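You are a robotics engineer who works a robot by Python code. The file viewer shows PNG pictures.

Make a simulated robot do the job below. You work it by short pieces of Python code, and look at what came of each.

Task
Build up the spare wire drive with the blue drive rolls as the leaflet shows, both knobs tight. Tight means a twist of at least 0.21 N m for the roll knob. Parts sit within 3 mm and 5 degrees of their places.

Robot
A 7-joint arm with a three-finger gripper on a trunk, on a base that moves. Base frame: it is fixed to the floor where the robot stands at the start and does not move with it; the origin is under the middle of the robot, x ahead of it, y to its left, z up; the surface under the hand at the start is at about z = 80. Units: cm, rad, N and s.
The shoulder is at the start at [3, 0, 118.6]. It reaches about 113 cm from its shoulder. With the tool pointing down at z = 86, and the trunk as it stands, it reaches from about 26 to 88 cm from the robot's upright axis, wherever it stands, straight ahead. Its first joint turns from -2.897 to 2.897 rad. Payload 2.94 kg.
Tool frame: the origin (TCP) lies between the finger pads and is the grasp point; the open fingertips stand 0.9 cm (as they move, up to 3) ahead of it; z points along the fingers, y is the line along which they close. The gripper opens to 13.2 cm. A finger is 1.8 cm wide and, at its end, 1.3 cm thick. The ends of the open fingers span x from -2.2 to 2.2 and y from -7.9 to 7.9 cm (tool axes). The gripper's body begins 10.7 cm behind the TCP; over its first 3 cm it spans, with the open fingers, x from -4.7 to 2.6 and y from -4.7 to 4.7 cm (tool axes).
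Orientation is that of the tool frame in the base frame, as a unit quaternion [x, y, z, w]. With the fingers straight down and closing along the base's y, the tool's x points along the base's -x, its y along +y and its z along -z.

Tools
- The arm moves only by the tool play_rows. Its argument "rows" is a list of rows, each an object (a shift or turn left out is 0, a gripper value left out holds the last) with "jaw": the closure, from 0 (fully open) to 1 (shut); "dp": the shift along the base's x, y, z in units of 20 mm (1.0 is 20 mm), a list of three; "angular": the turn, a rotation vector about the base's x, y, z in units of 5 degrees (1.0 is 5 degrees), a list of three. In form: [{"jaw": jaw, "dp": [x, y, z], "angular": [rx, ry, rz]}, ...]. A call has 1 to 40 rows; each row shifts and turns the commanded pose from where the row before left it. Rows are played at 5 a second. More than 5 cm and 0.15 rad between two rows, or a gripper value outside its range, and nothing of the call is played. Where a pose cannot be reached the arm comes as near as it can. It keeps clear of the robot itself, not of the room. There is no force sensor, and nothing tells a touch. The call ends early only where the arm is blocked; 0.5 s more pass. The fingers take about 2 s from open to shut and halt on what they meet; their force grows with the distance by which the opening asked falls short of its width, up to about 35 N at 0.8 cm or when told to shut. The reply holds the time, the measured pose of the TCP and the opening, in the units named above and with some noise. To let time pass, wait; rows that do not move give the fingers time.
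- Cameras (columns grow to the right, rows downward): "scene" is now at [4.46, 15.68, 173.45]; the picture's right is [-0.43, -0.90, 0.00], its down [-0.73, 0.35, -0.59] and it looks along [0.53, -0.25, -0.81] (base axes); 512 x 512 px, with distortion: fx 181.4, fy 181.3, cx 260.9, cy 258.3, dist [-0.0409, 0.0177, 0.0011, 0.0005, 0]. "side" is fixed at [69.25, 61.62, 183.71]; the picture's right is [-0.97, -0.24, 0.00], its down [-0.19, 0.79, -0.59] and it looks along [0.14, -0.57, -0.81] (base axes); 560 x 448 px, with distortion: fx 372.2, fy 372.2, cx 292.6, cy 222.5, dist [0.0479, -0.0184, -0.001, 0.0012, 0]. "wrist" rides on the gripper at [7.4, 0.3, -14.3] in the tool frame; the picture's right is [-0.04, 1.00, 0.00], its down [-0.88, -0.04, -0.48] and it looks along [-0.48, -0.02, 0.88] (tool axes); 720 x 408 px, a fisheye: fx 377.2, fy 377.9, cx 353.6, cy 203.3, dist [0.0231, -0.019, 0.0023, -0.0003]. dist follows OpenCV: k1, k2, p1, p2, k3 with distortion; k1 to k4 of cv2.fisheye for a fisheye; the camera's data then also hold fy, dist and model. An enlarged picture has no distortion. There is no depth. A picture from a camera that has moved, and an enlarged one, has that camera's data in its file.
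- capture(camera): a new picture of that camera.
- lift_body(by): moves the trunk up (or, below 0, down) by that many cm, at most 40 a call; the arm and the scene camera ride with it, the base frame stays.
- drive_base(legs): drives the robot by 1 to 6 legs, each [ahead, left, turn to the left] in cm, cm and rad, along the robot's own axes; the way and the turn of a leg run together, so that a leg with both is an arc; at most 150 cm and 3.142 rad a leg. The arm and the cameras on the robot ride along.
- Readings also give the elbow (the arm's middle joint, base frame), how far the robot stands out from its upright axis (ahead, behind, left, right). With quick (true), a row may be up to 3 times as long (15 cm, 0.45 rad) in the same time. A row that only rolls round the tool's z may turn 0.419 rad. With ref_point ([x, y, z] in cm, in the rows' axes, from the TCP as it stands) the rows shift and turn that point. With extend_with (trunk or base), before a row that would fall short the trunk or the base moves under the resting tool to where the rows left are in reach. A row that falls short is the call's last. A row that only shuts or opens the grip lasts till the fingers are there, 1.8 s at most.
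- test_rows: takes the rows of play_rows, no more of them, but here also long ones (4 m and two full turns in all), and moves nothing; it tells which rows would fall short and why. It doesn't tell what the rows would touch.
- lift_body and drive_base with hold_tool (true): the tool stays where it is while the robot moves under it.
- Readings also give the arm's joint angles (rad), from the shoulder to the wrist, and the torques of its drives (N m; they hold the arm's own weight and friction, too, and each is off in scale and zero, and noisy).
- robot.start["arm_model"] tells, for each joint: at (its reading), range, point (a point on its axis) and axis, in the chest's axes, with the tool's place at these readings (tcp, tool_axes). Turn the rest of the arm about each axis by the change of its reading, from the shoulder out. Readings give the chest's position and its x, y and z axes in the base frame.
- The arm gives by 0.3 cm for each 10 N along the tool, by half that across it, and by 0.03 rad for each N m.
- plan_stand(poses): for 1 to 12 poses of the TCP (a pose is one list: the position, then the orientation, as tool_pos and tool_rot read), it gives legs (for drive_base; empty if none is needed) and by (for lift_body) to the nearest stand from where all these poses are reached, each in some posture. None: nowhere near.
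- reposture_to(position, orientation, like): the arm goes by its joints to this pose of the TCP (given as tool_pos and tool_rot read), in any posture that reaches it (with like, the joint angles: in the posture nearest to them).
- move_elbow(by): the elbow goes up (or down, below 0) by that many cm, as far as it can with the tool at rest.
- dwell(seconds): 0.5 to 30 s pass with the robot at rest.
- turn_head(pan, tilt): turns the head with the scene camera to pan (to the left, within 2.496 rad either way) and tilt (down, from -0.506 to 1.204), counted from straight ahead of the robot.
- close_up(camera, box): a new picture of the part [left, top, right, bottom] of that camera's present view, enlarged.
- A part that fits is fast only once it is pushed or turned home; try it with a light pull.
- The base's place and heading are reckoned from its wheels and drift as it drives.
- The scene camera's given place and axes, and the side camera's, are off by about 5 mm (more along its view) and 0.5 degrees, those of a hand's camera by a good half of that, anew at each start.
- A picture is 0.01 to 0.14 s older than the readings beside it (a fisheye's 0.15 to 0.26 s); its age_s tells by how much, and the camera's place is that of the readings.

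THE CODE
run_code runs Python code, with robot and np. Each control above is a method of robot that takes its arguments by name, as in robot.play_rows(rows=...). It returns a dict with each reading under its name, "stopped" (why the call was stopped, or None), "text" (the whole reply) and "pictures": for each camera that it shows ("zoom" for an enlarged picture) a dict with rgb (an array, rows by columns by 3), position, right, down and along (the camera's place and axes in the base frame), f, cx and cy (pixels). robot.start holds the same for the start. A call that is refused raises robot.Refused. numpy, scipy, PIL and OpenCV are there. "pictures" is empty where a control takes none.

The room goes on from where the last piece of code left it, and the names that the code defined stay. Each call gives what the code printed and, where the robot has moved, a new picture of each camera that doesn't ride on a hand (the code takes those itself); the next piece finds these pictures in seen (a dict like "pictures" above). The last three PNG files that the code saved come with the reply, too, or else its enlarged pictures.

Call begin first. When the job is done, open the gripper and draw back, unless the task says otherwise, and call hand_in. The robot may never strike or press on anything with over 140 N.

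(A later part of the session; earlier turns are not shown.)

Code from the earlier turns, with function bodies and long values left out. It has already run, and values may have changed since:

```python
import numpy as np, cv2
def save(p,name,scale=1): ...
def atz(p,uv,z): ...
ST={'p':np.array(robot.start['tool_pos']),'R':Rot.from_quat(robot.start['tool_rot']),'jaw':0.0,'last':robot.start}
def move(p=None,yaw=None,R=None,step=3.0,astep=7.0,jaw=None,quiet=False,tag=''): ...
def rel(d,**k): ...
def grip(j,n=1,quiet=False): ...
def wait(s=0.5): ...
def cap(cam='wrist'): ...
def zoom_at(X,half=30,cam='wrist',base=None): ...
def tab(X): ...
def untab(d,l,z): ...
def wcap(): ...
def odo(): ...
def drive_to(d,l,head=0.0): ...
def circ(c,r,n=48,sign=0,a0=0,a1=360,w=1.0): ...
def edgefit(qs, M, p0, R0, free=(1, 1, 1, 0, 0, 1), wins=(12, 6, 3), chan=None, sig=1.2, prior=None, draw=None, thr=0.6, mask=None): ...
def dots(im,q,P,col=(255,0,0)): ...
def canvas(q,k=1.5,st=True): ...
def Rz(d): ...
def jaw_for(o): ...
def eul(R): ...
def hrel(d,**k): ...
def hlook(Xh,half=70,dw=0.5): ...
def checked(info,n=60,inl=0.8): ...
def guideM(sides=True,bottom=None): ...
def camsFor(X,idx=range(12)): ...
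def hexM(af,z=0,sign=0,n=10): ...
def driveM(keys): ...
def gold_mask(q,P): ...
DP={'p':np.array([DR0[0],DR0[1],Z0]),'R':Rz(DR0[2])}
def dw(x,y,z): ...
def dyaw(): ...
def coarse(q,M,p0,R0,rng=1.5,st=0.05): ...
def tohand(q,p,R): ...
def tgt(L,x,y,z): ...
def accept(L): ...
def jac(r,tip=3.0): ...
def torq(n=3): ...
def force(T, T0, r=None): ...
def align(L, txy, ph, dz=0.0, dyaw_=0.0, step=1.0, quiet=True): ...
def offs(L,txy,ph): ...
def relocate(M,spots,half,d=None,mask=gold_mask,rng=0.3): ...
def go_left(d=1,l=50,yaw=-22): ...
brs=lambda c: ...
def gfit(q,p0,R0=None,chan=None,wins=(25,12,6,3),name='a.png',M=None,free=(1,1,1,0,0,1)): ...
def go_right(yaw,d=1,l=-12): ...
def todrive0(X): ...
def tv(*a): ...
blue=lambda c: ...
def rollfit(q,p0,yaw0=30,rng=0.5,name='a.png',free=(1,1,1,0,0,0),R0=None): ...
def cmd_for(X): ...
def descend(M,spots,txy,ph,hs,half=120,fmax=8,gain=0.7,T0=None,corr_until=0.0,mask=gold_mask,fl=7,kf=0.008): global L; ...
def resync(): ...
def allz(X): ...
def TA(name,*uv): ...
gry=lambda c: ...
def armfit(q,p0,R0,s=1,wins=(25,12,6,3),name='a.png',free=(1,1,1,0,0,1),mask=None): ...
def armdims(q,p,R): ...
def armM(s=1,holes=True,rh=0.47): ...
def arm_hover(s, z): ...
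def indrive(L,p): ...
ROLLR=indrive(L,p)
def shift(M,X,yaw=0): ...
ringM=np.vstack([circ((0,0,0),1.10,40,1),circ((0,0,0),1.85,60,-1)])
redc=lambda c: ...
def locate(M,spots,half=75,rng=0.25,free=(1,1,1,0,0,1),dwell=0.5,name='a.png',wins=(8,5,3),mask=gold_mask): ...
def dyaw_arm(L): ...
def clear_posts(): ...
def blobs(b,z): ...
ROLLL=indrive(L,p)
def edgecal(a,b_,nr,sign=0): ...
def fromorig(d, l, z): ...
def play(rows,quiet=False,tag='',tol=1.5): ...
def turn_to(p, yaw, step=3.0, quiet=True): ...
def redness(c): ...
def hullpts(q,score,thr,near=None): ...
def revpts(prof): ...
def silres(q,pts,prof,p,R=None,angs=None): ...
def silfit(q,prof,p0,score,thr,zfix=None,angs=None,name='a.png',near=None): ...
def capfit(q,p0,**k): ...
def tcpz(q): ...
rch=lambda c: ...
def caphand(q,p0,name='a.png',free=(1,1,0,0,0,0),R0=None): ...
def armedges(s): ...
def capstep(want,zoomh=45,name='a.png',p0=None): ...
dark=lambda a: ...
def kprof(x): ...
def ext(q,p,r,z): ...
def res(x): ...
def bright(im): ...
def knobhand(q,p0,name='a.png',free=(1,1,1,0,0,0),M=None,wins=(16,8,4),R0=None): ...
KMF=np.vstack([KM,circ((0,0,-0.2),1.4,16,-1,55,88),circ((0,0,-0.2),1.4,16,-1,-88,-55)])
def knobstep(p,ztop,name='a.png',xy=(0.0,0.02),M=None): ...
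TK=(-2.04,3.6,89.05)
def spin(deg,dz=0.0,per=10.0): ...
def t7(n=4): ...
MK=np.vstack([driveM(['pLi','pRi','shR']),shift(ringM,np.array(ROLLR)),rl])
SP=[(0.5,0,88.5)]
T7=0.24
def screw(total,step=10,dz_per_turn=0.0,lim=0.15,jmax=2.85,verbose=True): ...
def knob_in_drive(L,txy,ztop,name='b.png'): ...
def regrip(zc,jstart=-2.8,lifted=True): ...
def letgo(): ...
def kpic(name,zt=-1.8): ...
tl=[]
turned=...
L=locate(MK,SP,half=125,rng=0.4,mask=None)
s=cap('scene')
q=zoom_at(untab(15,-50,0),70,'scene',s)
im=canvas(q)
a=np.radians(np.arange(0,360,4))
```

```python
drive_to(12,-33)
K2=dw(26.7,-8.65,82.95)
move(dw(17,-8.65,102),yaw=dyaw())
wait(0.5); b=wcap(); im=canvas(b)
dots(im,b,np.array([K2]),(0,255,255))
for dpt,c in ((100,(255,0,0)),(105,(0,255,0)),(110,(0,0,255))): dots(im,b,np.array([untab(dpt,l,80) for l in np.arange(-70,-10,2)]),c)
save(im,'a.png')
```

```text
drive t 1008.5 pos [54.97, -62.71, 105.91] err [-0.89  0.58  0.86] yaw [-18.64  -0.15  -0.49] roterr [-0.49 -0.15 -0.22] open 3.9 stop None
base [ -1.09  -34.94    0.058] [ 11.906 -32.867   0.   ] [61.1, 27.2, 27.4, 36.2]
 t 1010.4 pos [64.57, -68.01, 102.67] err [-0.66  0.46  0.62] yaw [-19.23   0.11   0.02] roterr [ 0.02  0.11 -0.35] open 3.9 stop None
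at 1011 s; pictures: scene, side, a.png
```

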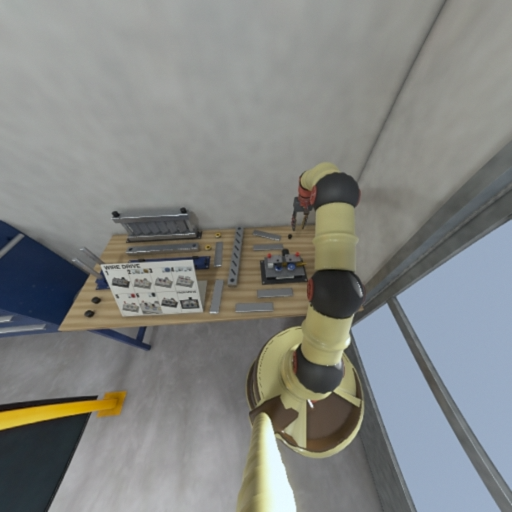

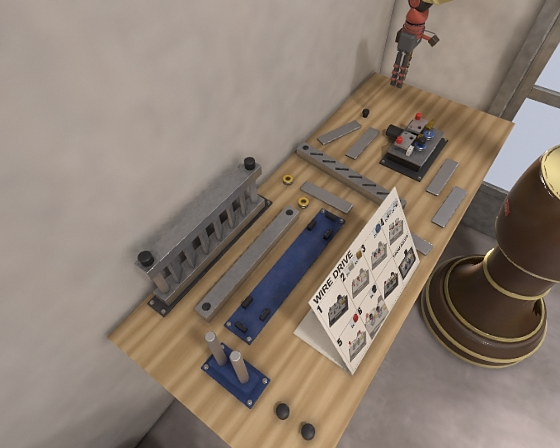

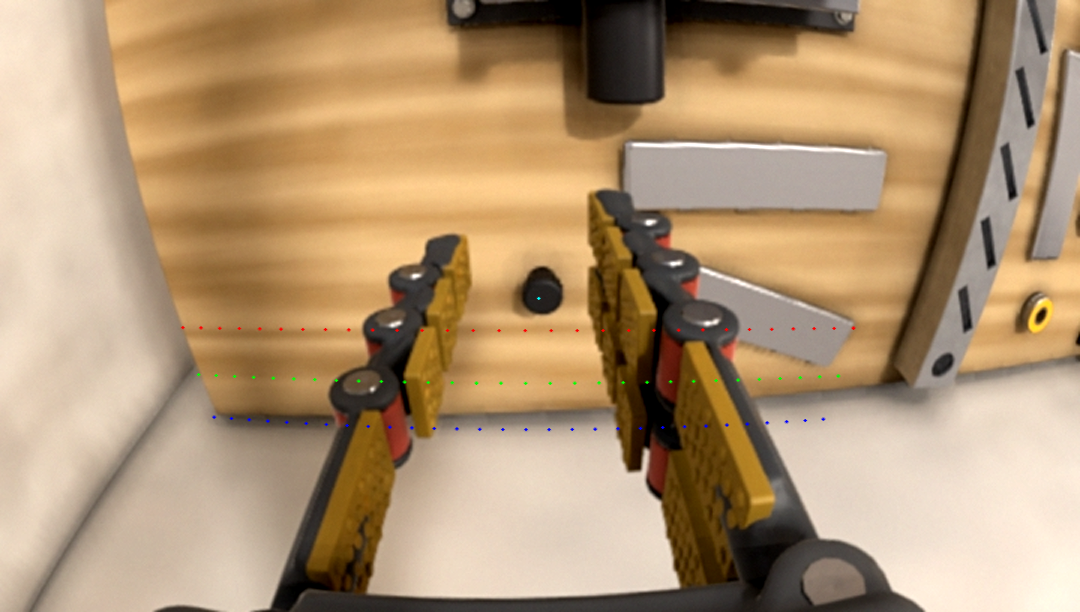

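```python
resync(); print(ST['p'],ST['last']['tool_pos'])
K2=atz(b,(543/1.5,294/1.5),82.95); print(tab(K2))
move(K2+[0,0,8.5],step=2)
q=hlook(np.array([0,0,-9.5]),45)
p0=tohand(q['world'],K2,Rz(0))[0]; print(p0)
p=knobhand(q,p0,wins=(30,14,6,4),M=KMF); print(tcpz(q)+p[2], ST['last']['joint angles'])
```

```text
[ 64.86 -68.3  102.68] [64.56, -68.0, 102.68]
[ 95.363 -38.676  82.95 ]
 t 1013.6 pos [74.13, -71.19, 91.38] err [-0.17  0.01 -0.07] yaw [-19.23   0.11   0.02] roterr [ 0.02  0.11 -0.35] open 3.9 stop None
[ 0.201  0.272 -8.369]
knob [ 0.587  0.291 -8.355] [ 0.  0. -0.] {'n': 93, 'med': 0.29, 'inl': 0.87}
82.96409934536712 [0.517, 0.998, 0.265, 0.778, -0.002, 1.093, -0.127]
at 1014 s; pictures: scene, side, a.png
```

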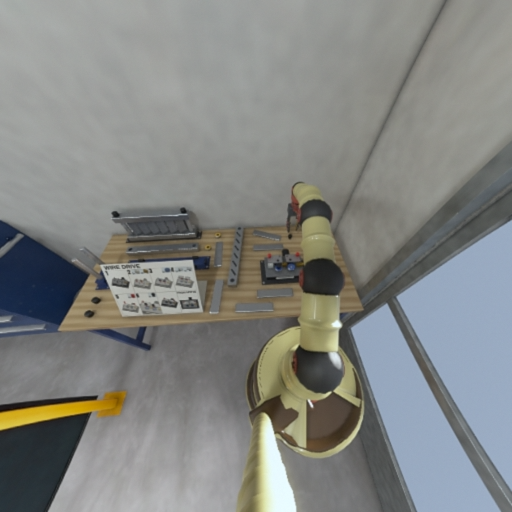

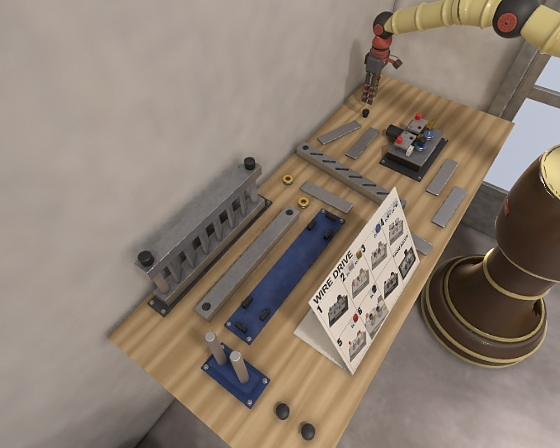

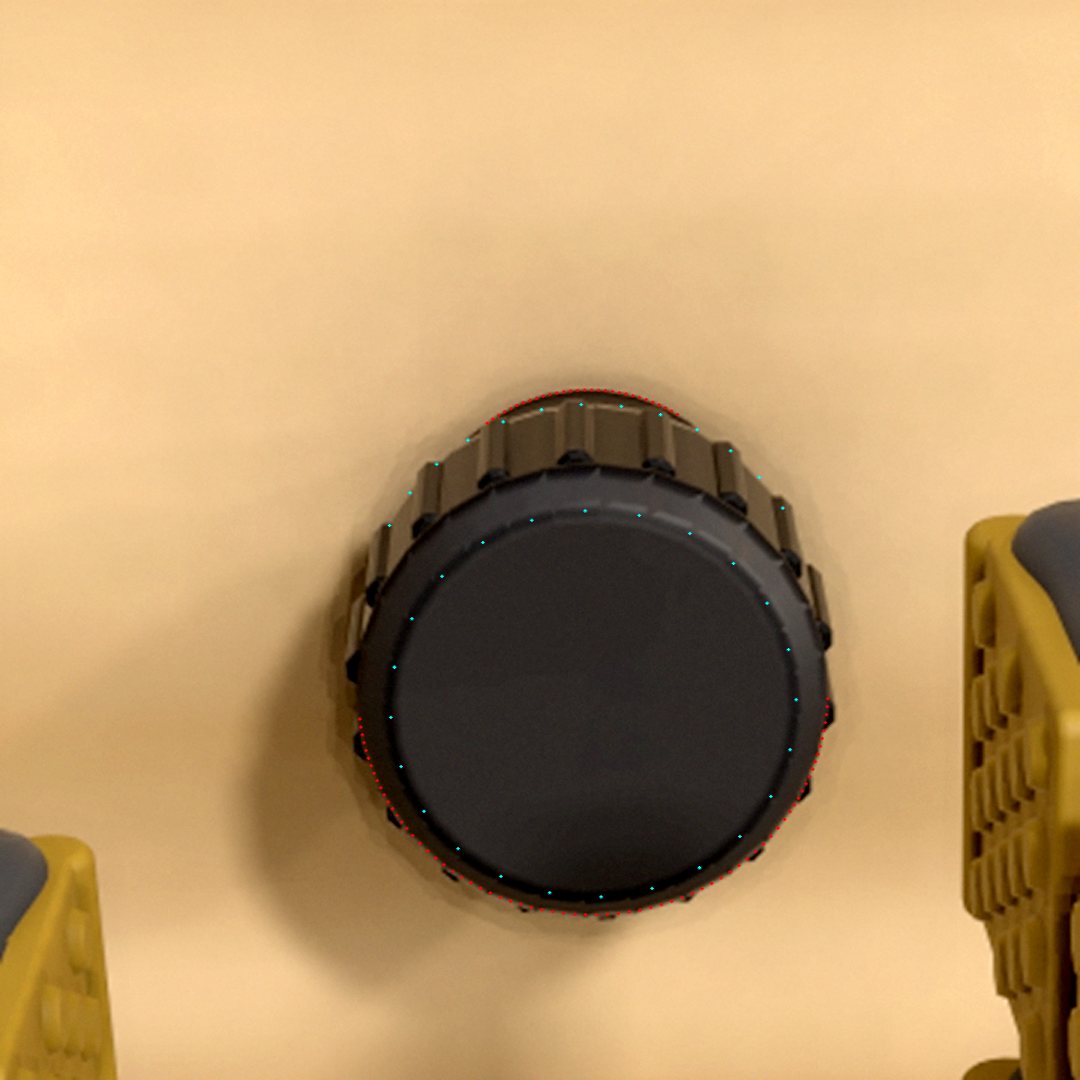

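```python
p,q=knobstep(p,-5.0)
p,q=knobstep(p,-3.3)
p,q=knobstep(p,-1.72,'b.png'); print(ST['last']['joint angles'],ST['last']['tool_pos'],ST['p'])
```

```text
knob [-0.037 -0.09  -5.132] [ 0.  0. -0.] {'n': 92, 'med': 0.27, 'inl': 0.88}
knob [ 0.027  0.01  -3.337] [ 0.  0. -0.] {'n': 92, 'med': 0.32, 'inl': 0.9}
knob [ 0.099 -0.065 -1.74 ] [ 0.  0. -0.] {'n': 98, 'med': 0.3, 'inl': 0.93}
[0.511, 1.107, 0.267, 0.723, -0.002, 1.038, -0.122] [74.7, -71.08, 84.65] [ 74.899 -71.239  84.646]
at 1020 s; pictures: scene, side, a.png, b.png
```

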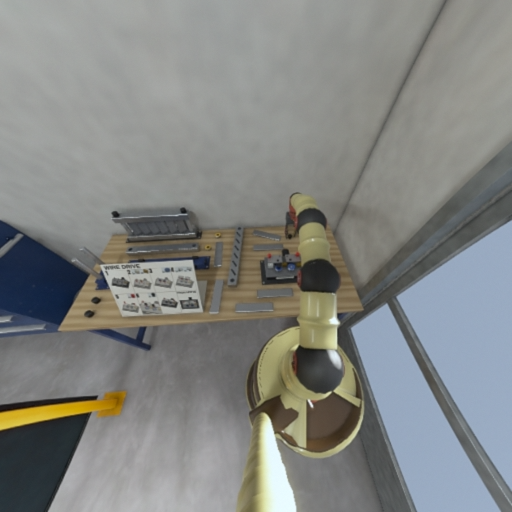

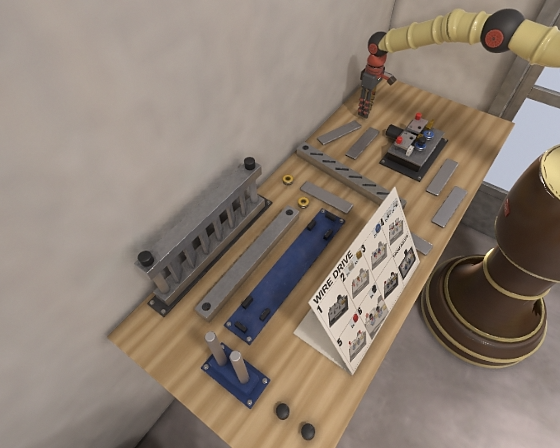

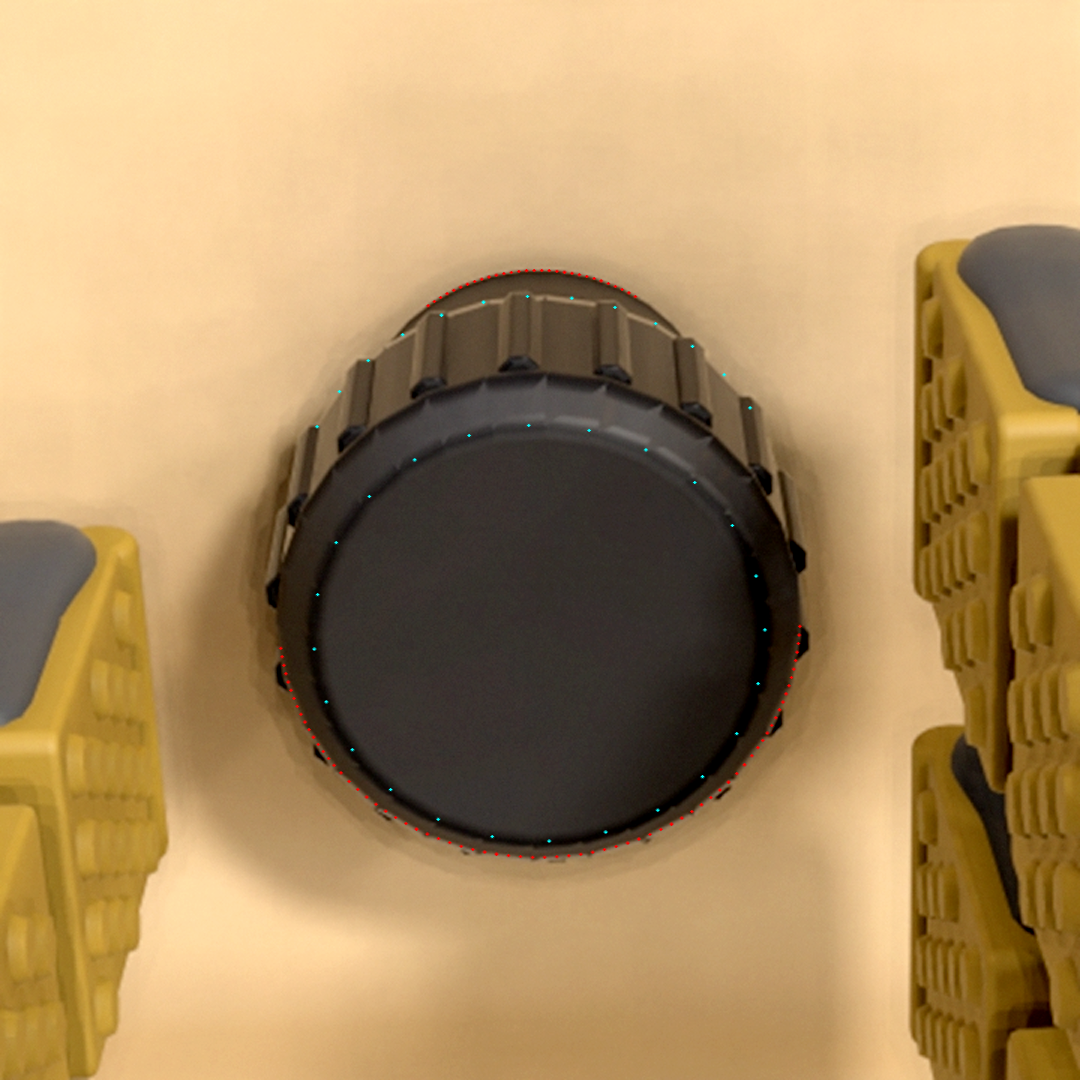

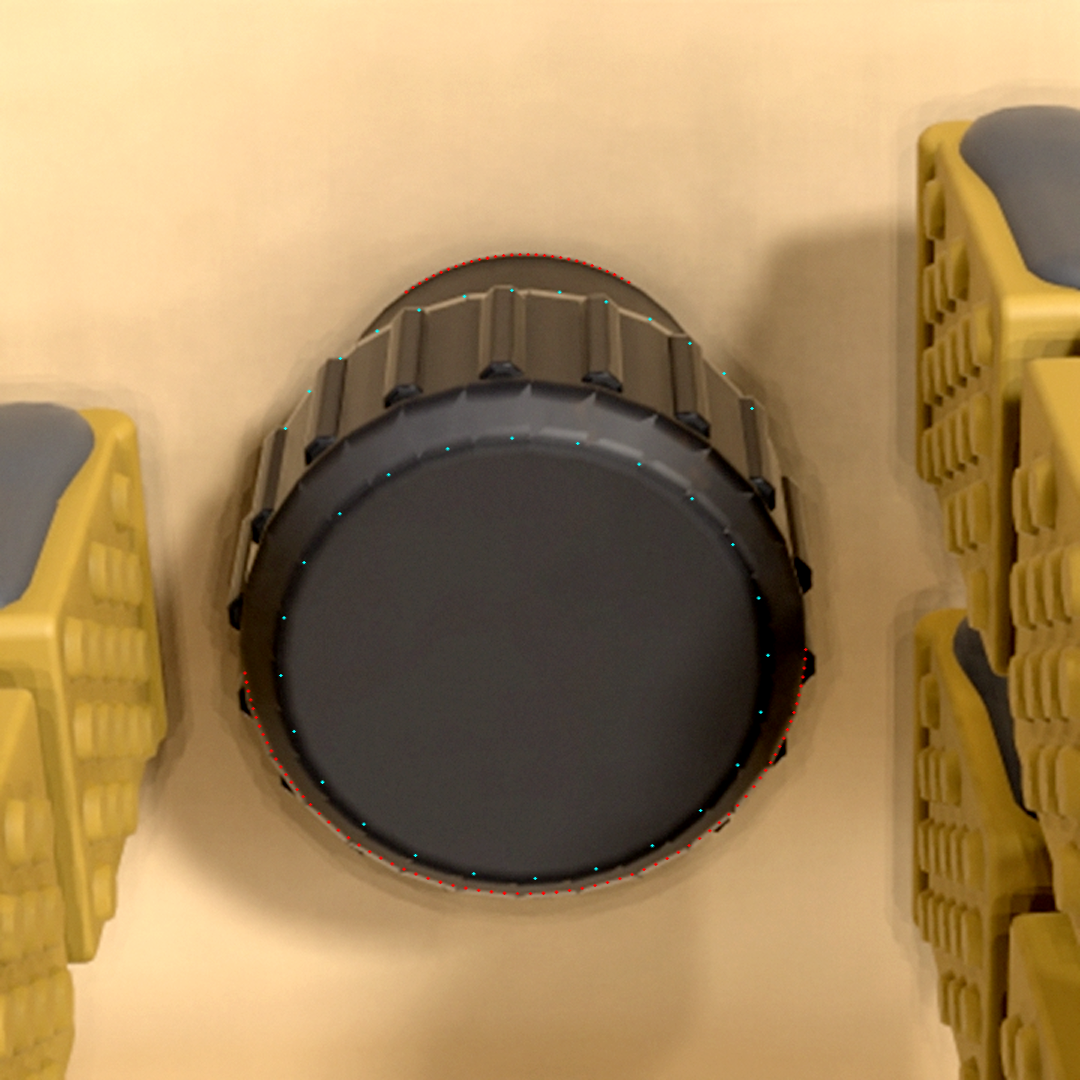

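```python
p,q=knobstep(p,-1.72,'c.png')
grip(jaw_for(1.9)); wait(0.5)
rel([0,0,4],step=1.0)
q=hlook(p+np.array([0,0,-1.2]),55); pk=knobhand(q,p,name='b.png',wins=(10,6,4)); print(p)
```

```text
knob [-0.026  0.002 -1.722] [ 0.  0. -0.] {'n': 98, 'med': 0.38, 'inl': 0.92}
grip t 1022.0 pos [74.75, -71.13, 84.56] err [-0.21  0.22 -0.07] yaw [-19.23   0.11   0.02] roterr [ 0.02  0.11 -0.35] open 2.73 stop None
 t 1023.8 pos [74.69, -71.09, 88.65] err [-0.27  0.26  0.02] yaw [-19.23   0.11   0.02] roterr [ 0.02  0.11 -0.35] open 2.73 stop None
knob [-0.01   0.014 -1.648] [ 0.  0. -0.] {'n': 70, 'med': 0.18, 'inl': 0.96}
[-0.026  0.002 -1.722]
at 1024 s; pictures: scene, side, c.png, b.png
```

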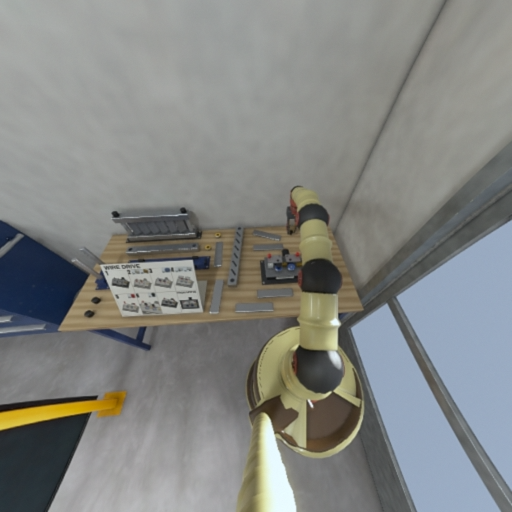

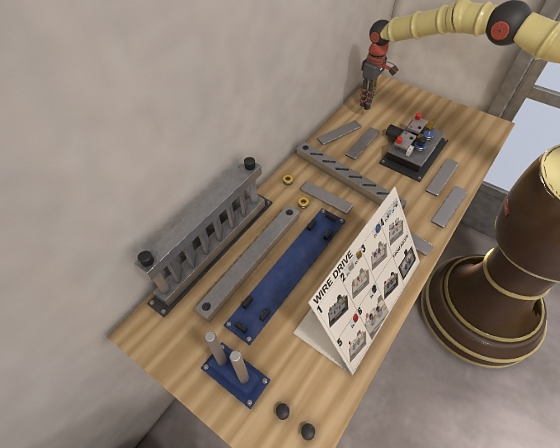

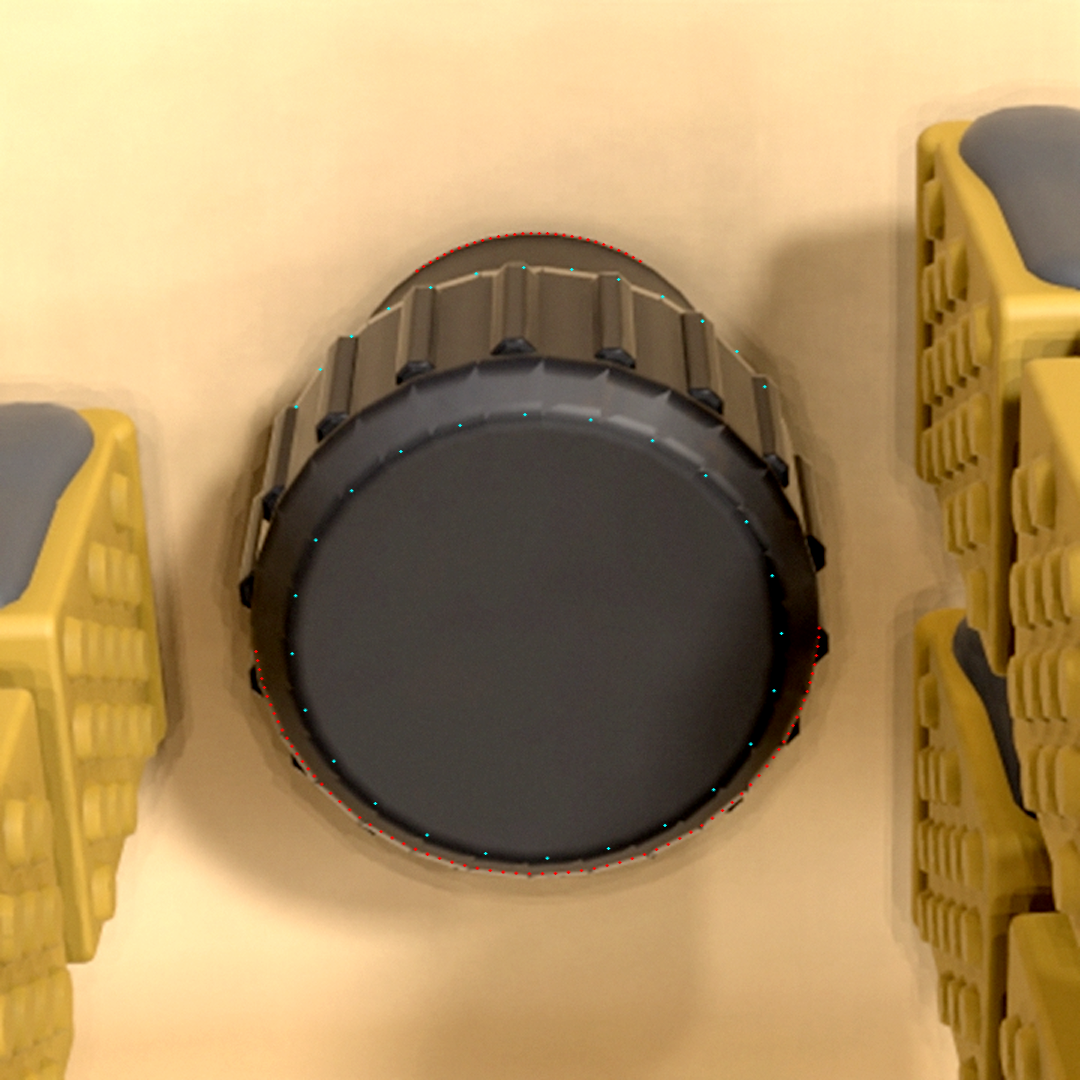

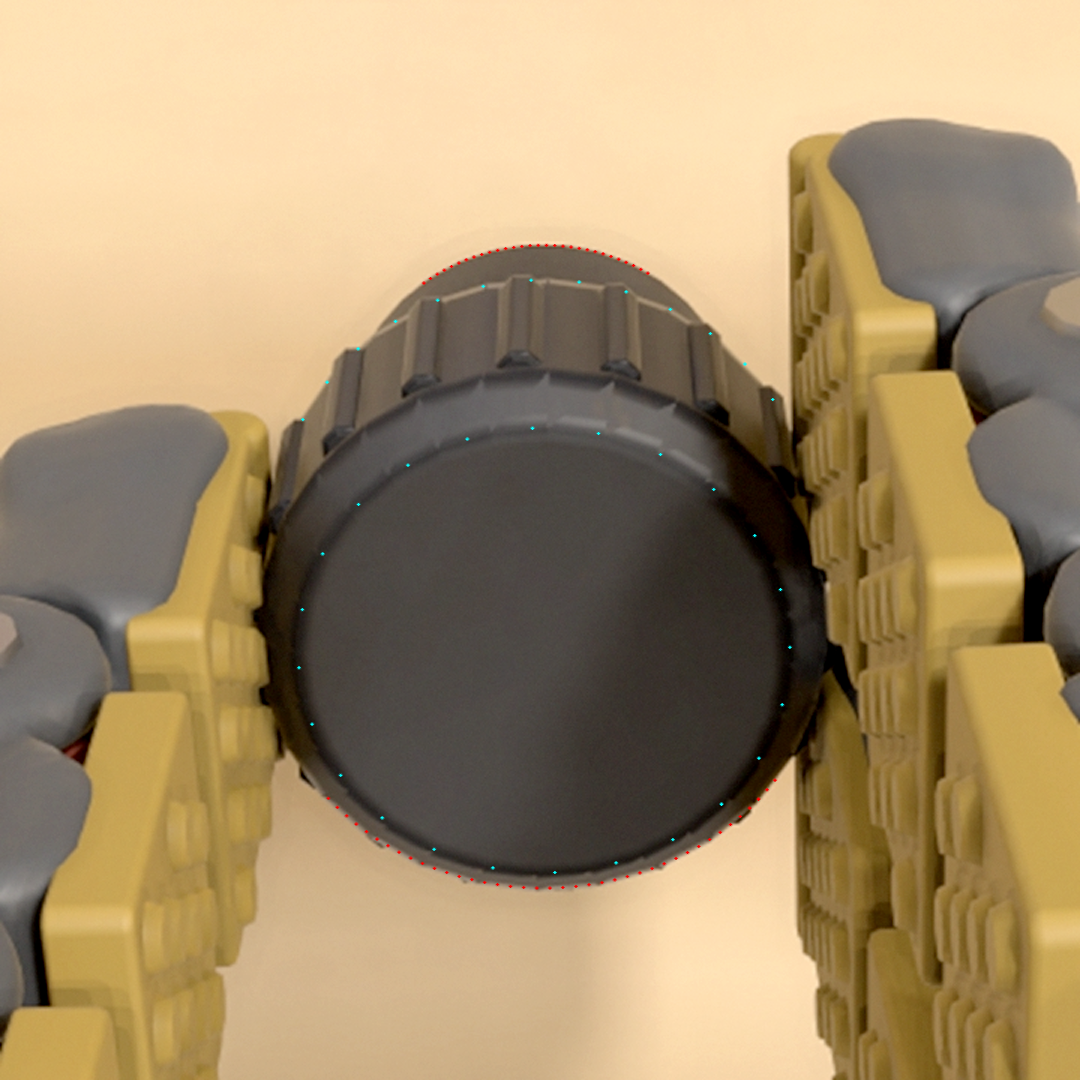

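```python
pk=np.array([0.0,0.014,-1.67]); KB=pk+np.array([0,0,-2.9]); TK=(-2.04,-3.6,89.05)
rel([0,0,102-ST['p'][2]],quiet=True)
move(dw(12,-6,102),quiet=True)
turn_to(dw(-2.04,-3.6,100),dyaw()-90,quiet=False)
rl=shift(ringM,np.array(ROLLL)); rl=rl[np.hypot(rl[:,0]-ROLLL[0],rl[:,1]-ROLLL[1])>1.5]
rr=shift(ringM,np.array(ROLLR))
MK0=np.vstack([driveM(['pLi','pRi','shR']),rl,rr]); SP=[(0.5,0,88.5)]
L=locate(MK0,SP,half=115,rng=1.2,mask=None)
print(L['info'],offs(L,TK,KB),eul(L['Rh']),ST['last']['joint angles'])
```

```text
t 1030.7 pos [48.6, -57.31, 100.02] err [-0.25  0.22 -0.03] yaw [-108.96    0.23    0.12] roterr [ 0.12  0.23 -0.08] open 2.73 stop None
{'n': 200, 'med': 0.53, 'inl': 0.92} (array([-0.293,  0.399]), 6.478) [90.15  0.02  0.28] [0.499, 0.133, 0.59, 1.688, 0.002, 0.733, 1.454]
at 1031 s; pictures: scene, side, a.png
```

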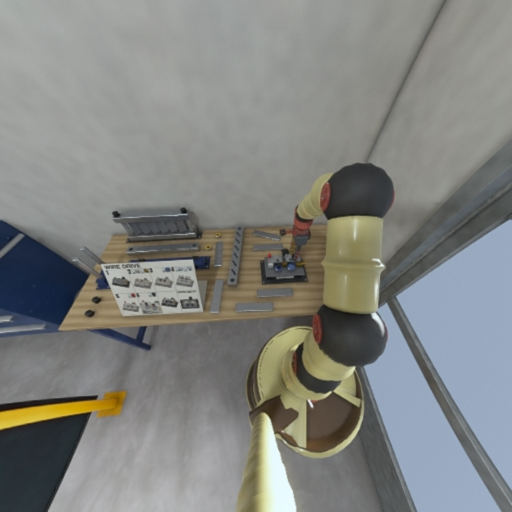

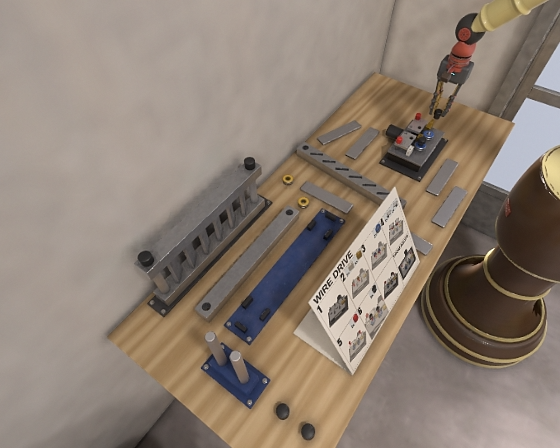

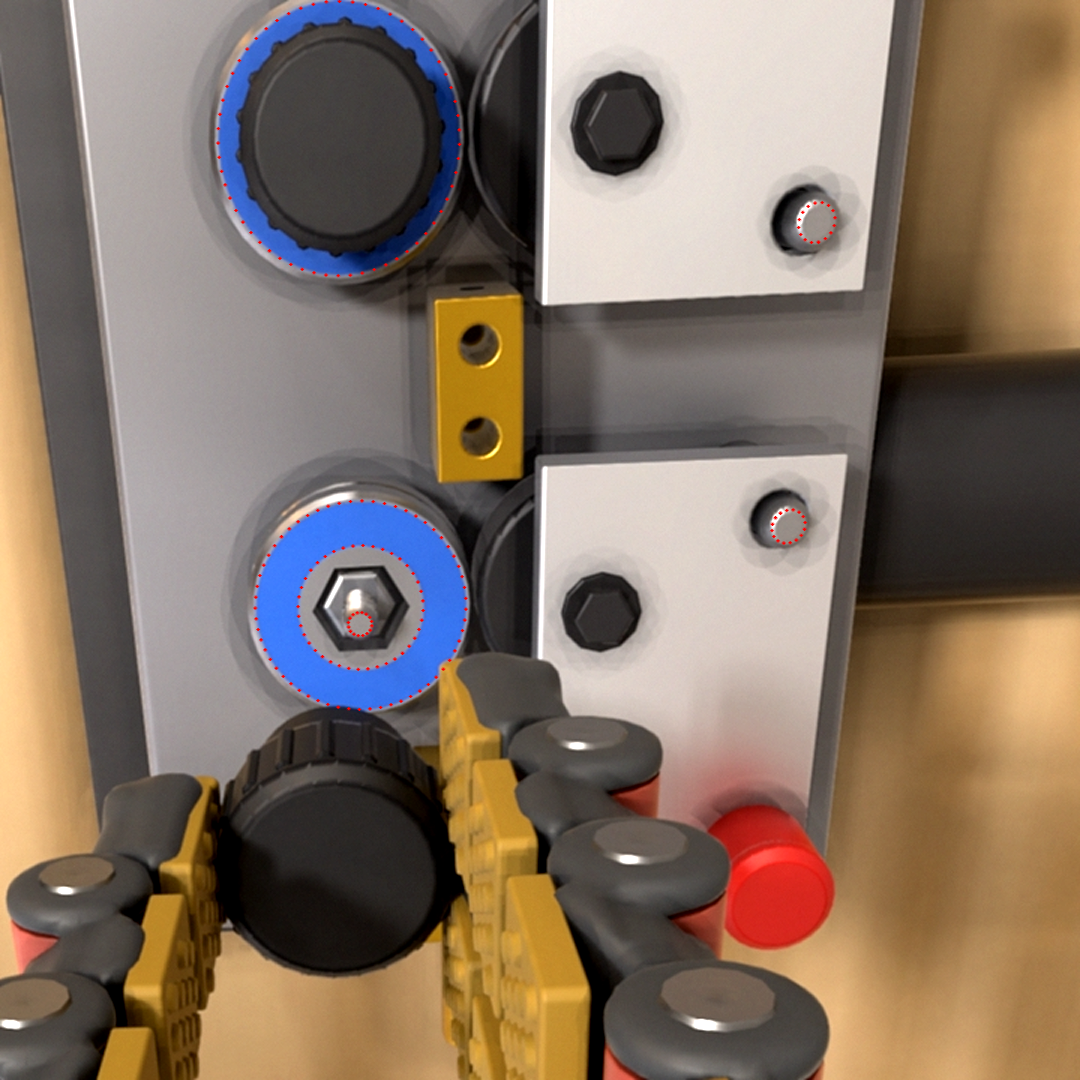

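```python
accept(L); align(L,TK,KB,dz=-2.2)
MKa=np.vstack([driveM(['pLi','pRi','shR']),rr[rr[:,1]>-4.3]])
L=locate(MKa,SP,half=125,rng=0.4,mask=None); print(L['info'],offs(L,TK,KB),eul(L['Rh'])); accept(L)
ro=ringM[np.hypot(ringM[:,0],ringM[:,1])>1.5]
pw,Rw,inf=edgefit(L['qs'],ro,dw(*ROLLL),DP['R'],free=(1,1,0,0,0,0),wins=(8,5,3),chan=redc); RL2=indrive(L,pw); print(RL2,inf)
MK=np.vstack([driveM(['pLi','pRi']),shift(ro,RL2),rr[rr[:,1]>-2.65]])
align(L,TK,KB,dz=-2.7)
L=locate(MK,SP,half=130,rng=0.4,mask=None); print(L['info'],offs(L,TK,KB),eul(L['Rh'])); accept(L)
q=hlook(pk+np.array([0,0,-1.2]),55,0); pk2=knobhand(q,pk,name='c.png',free=(1,1,0,0,0,0),wins=(8,5,3)); assert np.linalg.norm(pk2-pk)<0.06
KB=pk+np.array([-0.03,0.01,-2.9])
T0=descend(MK,SP,TK,KB,[0.8,0.35,0.05,-0.2,-0.45,-0.65],half=130,fmax=4,gain=0.7,corr_until=0.25,mask=None)
```

```text
off [-0.293  0.399] height 6.478 yaw [90.15  0.02  0.28] {'n': 200, 'med': 0.53, 'inl': 0.92}
{'n': 105, 'med': 0.44, 'inl': 0.88} (array([0.021, 0.02 ]), 4.381) [90.44 -0.03  0.34]
[-2.029  3.57  87.85 ] {'n': 60, 'med': 0.32, 'inl': 1.0}
  off [0.021 0.02 ] height 4.381 yaw [90.44 -0.03  0.34] {'n': 105, 'med': 0.44, 'inl': 0.88}
{'n': 113, 'med': 0.29, 'inl': 0.95} (array([-0.09 , -0.058]), 1.592) [90.38 -0.07  0.3 ]
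knob [-0.005  0.013 -1.67 ] [ 0.  0. -0.] {'n': 69, 'med': 0.27, 'inl': 0.94}
want 0.8 got (array([ 0.037, -0.035]), 0.933) rot [90.38 -0.04  0.19] F [0. 0. 0.] 0.94 open 2.73
want 0.35 got (array([-0.067, -0.023]), 0.355) rot [90.39 -0.02  0.18] F [ 0.   0.  -0.2] 0.9 open 2.73
want 0.05 got (array([-0.044, -0.   ]), 0.022) rot [90.37 -0.03  0.24] F [ 0.1  0.1 -0.2] 0.93 open 2.73
want -0.2 got (array([-0.064, -0.051]), -0.228) rot [90.32 -0.03  0.23] F [ 0.1 -0.  -0.1] 0.93 open 2.73
want -0.45 got (array([-0.082, -0.053]), -0.453) rot [90.3  -0.05  0.29] F [ 0.2  0.1 -0. ] 0.91 open 2.73
want -0.65 got (array([-0.02 ,  0.014]), -0.629) rot [90.3   0.02  0.26] F [ 0.   0.1 -0.2] 0.91 open 2.73
at 1045 s; pictures: scene, side, c.png, a.png
```

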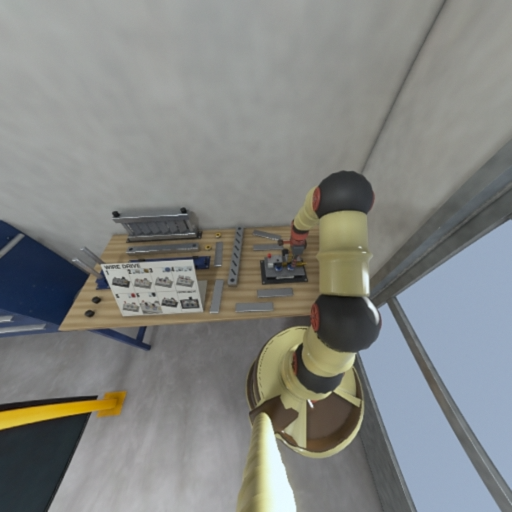

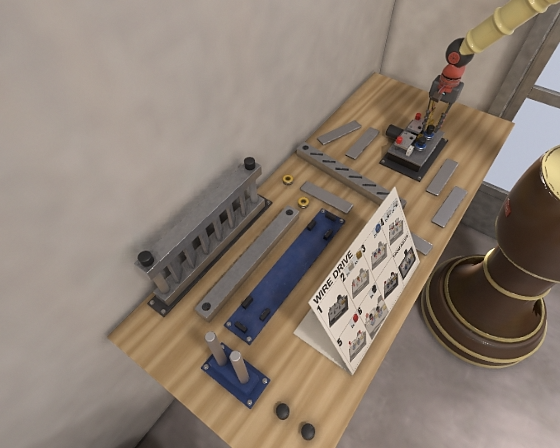

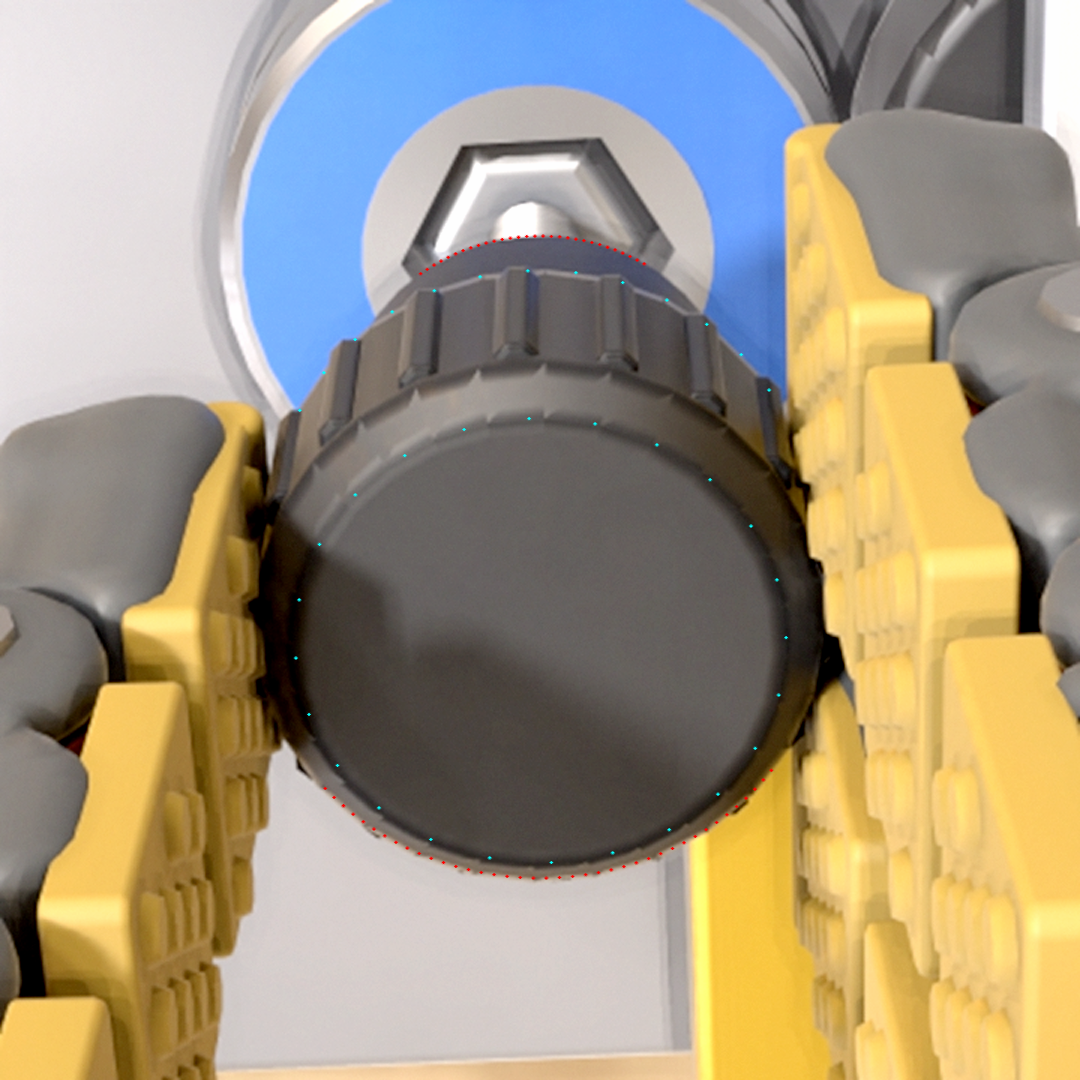

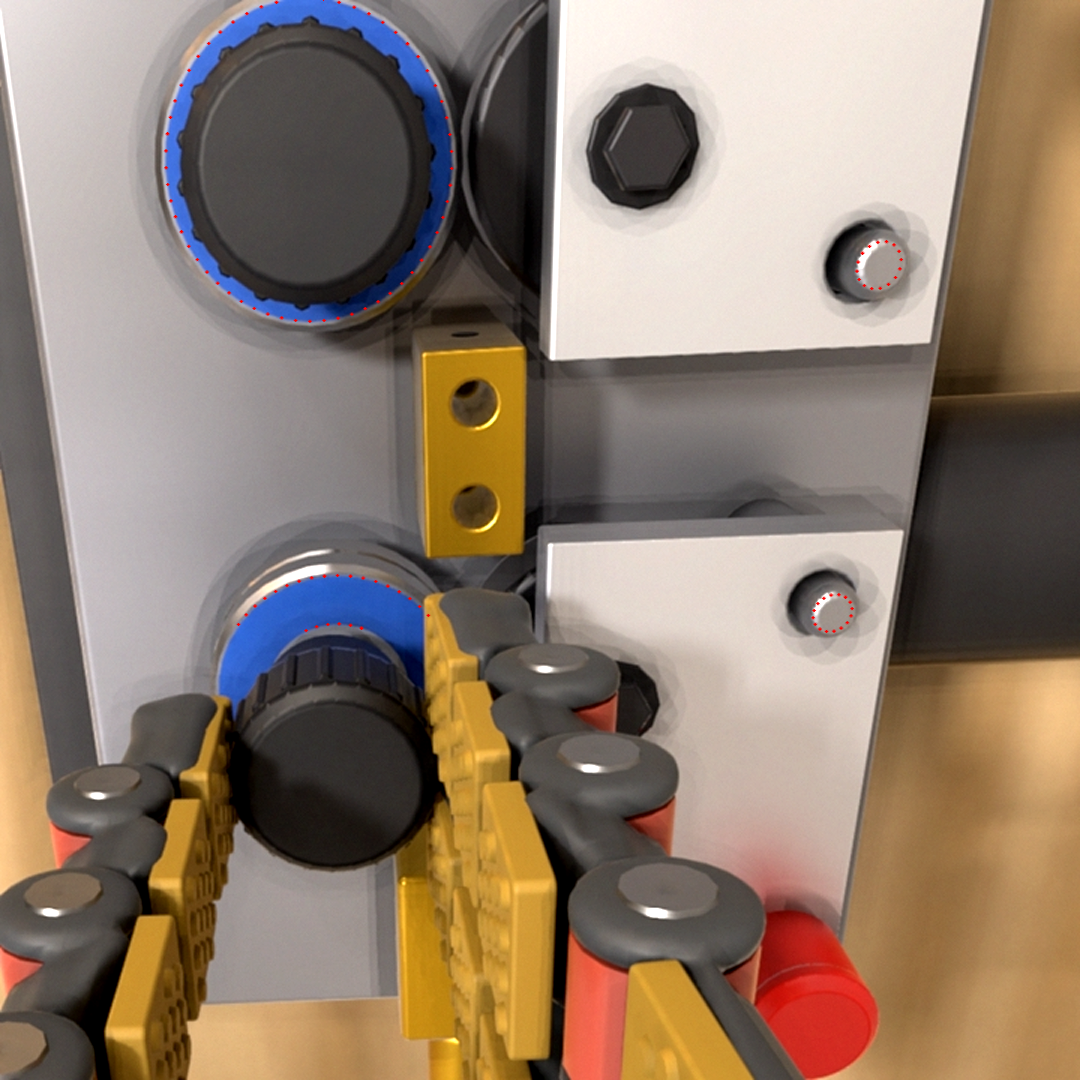

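```python
for i in range(8):
    rel([0,0,-0.1],step=0.25,quiet=True)
    T=torq(2); L=relocate(MK,SP,130,None,None); F=force(T,T0)
    print(i,round(ST['p'][2],2),offs(L,TK,KB),eul(L['Rh']),F,T[6],ST['last']['opening'])
    if F[2]>3.5: break
assert -1.0<offs(L,TK,KB)[1]<-0.7
ZC=ST['p'][2]
rel([0,0,0.08],quiet=True)
turned,t=screw(78,step=6,dz_per_turn=0.1,lim=0.16)
T=torq(2); print(force(T,T0))
qb=kpic('b.png')
```

```text
0 92.73 (array([-0.037, -0.013]), -0.848) [90.41 -0.01  0.33] [-0.6  0.6 -1.4] 0.18 2.73
1 92.63 (array([-0.035, -0.009]), -0.849) [90.42 -0.04  0.37] [-1.3  2.2  1.8] 0.265 2.73
2 92.53 (array([-0.036, -0.015]), -0.847) [90.33 -0.04  0.39] [-1.4  2.3  1.5] 0.235 2.73
3 92.43 (array([-0.036, -0.014]), -0.846) [90.34 -0.04  0.4 ] [-1.5  1.5  4.1] 0.23500000000000001 2.73
[(6, -0.04), (12, -0.04), (18, -0.07), (24, 0.06), (30, -0.06), (36, -0.01), (42, -0.04), (48, -0.04), (54, -0.05), (60, 0.04), (66, 0.03), (72, -0.08), (78, -0.01)]
turned 78 j7 2.805 z 92.74 open 2.73
[ 0.1 -1.2  2.3]
at 1059 s; pictures: scene, side, a.png, b.png
```

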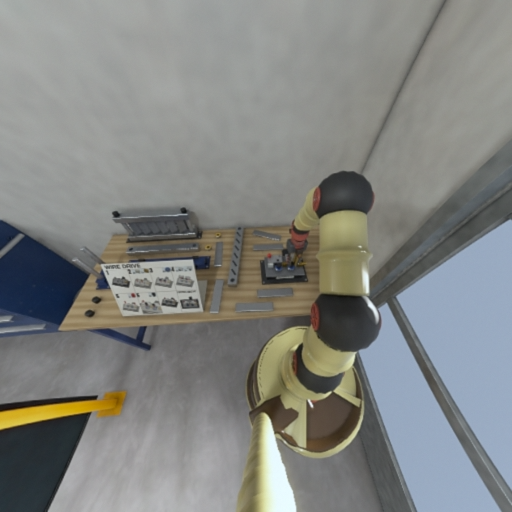

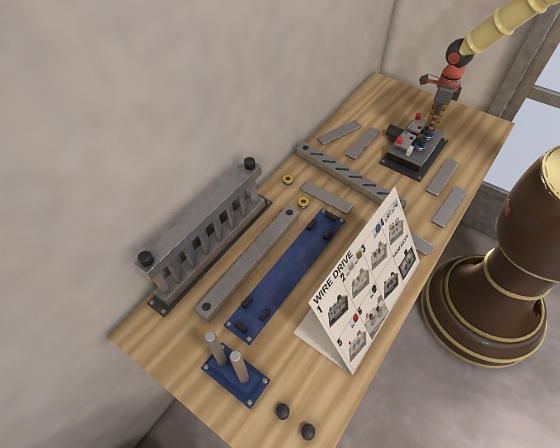

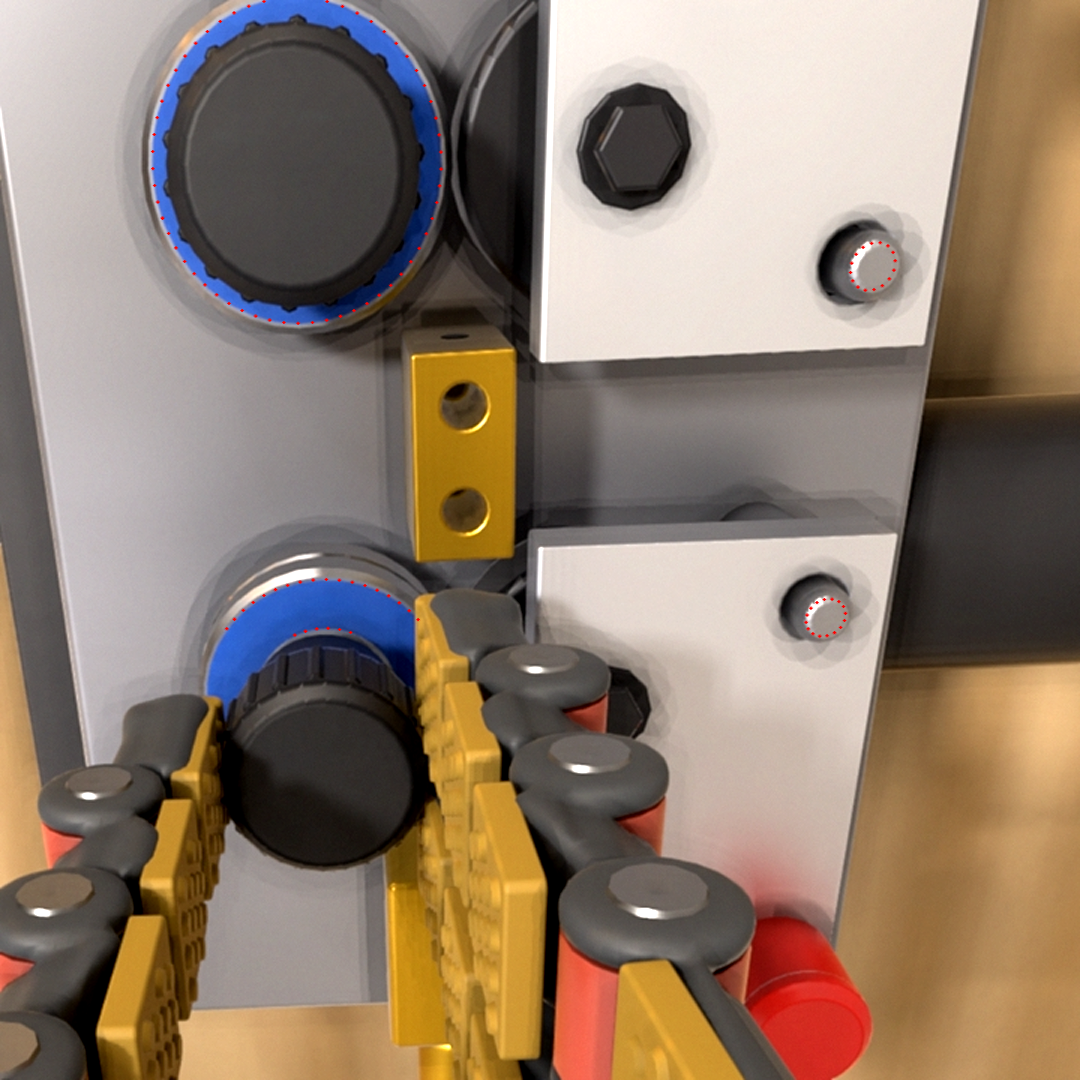

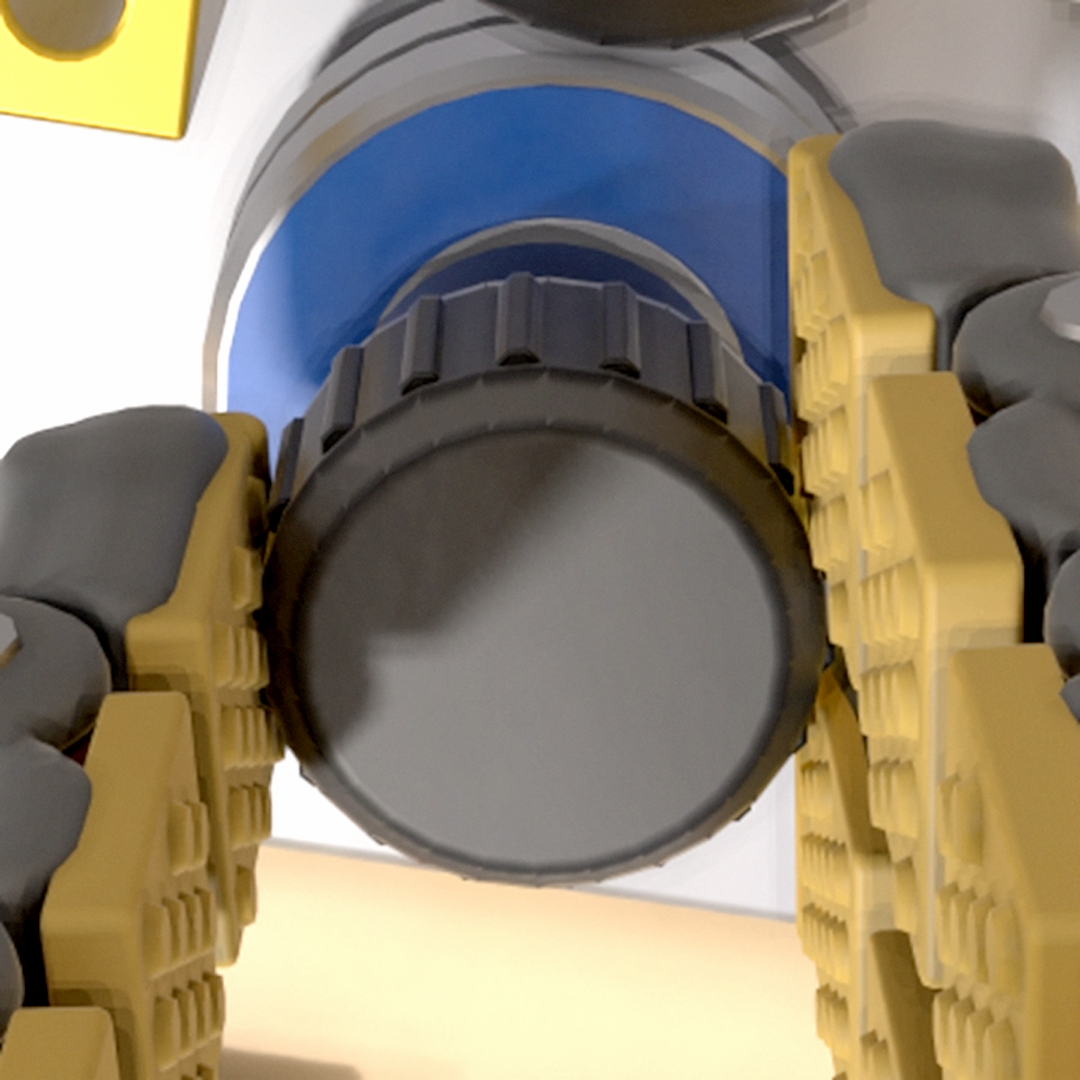

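```python
rel([0,0,0.14],quiet=True)
def ztop(): return max(91.1-turned/3600,90.74)
for k,nm in enumerate('ab'):
    letgo(); regrip(ztop()+1.65)
    d,t=screw(320,step=8,dz_per_turn=0.1,lim=0.16); turned+=d
    T=torq(2); print(force(T,T0),T[6]-T7,turned)
    kpic(nm+'.png')
    if d<300: break
```

```text
gripped 2.71 j7 -2.793 t 0.010000000000000009
[(8, -0.08), (16, -0.04), (24, 0.02), (32, -0.07), (40, 0.0), (48, -0.08), (56, -0.13), (64, -0.1), (72, -0.05), (80, -0.07), (88, -0.12), (96, 0.01), (104, 0.01), (112, 0.03), (120, -0.1), (128, 0.01), (136, -0.1), (144, -0.01), (152, -0.12), (160, 0.03), (168, -0.04), (176, -0.11), (184, 0.05), (192, -0.06), (200, 0.02), (208, 0.01), (216, -0.06), (224, -0.05), (232, -0.01), (240, -0.02), (248, 0.06), (256, -0.1), (264, -0.06), (272, -0.02), (280, -0.15), (288, -0.06), (296, 0.0), (304, -0.08), (312, -0.13), (320, -0.1)]
turned 320 j7 2.791 z 92.68 open 2.68
[ -2.8  -0.2 -10.6] 0.025000000000000022 398
gripped 2.7 j7 -2.801 t 0.010000000000000009
[(8, -0.01), (16, -0.02), (24, 0.03), (32, 0.09), (40, -0.02), (48, -0.03), (56, -0.09), (64, -0.04), (72, 0.03), (80, 0.01), (88, 0.07), (96, 0.07), (104, -0.07), (112, -0.05), (120, -0.05), (128, -0.03), (136, -0.04), (144, -0.01), (152, -0.12), (160, -0.05), (168, 0.08), (176, 0.02), (184, -0.07), (192, 0.09), (200, -0.07), (208, -0.11), (216, 0.0), (224, -0.05), (232, 0.09), (240, 0.04), (248, -0.05), (256, 0.0), (264, 0.07), (272, -0.02), (280, 0.03), (288, 0.03), (296, -0.09), (304, -0.09), (312, -0.06), (320, -0.09)]
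turned 320 j7 2.793 z 92.57 open 2.68
[-2.7  3.1 -6.1] 0.0 718
at 1126 s; pictures: scene, side, a.png, b.png
```

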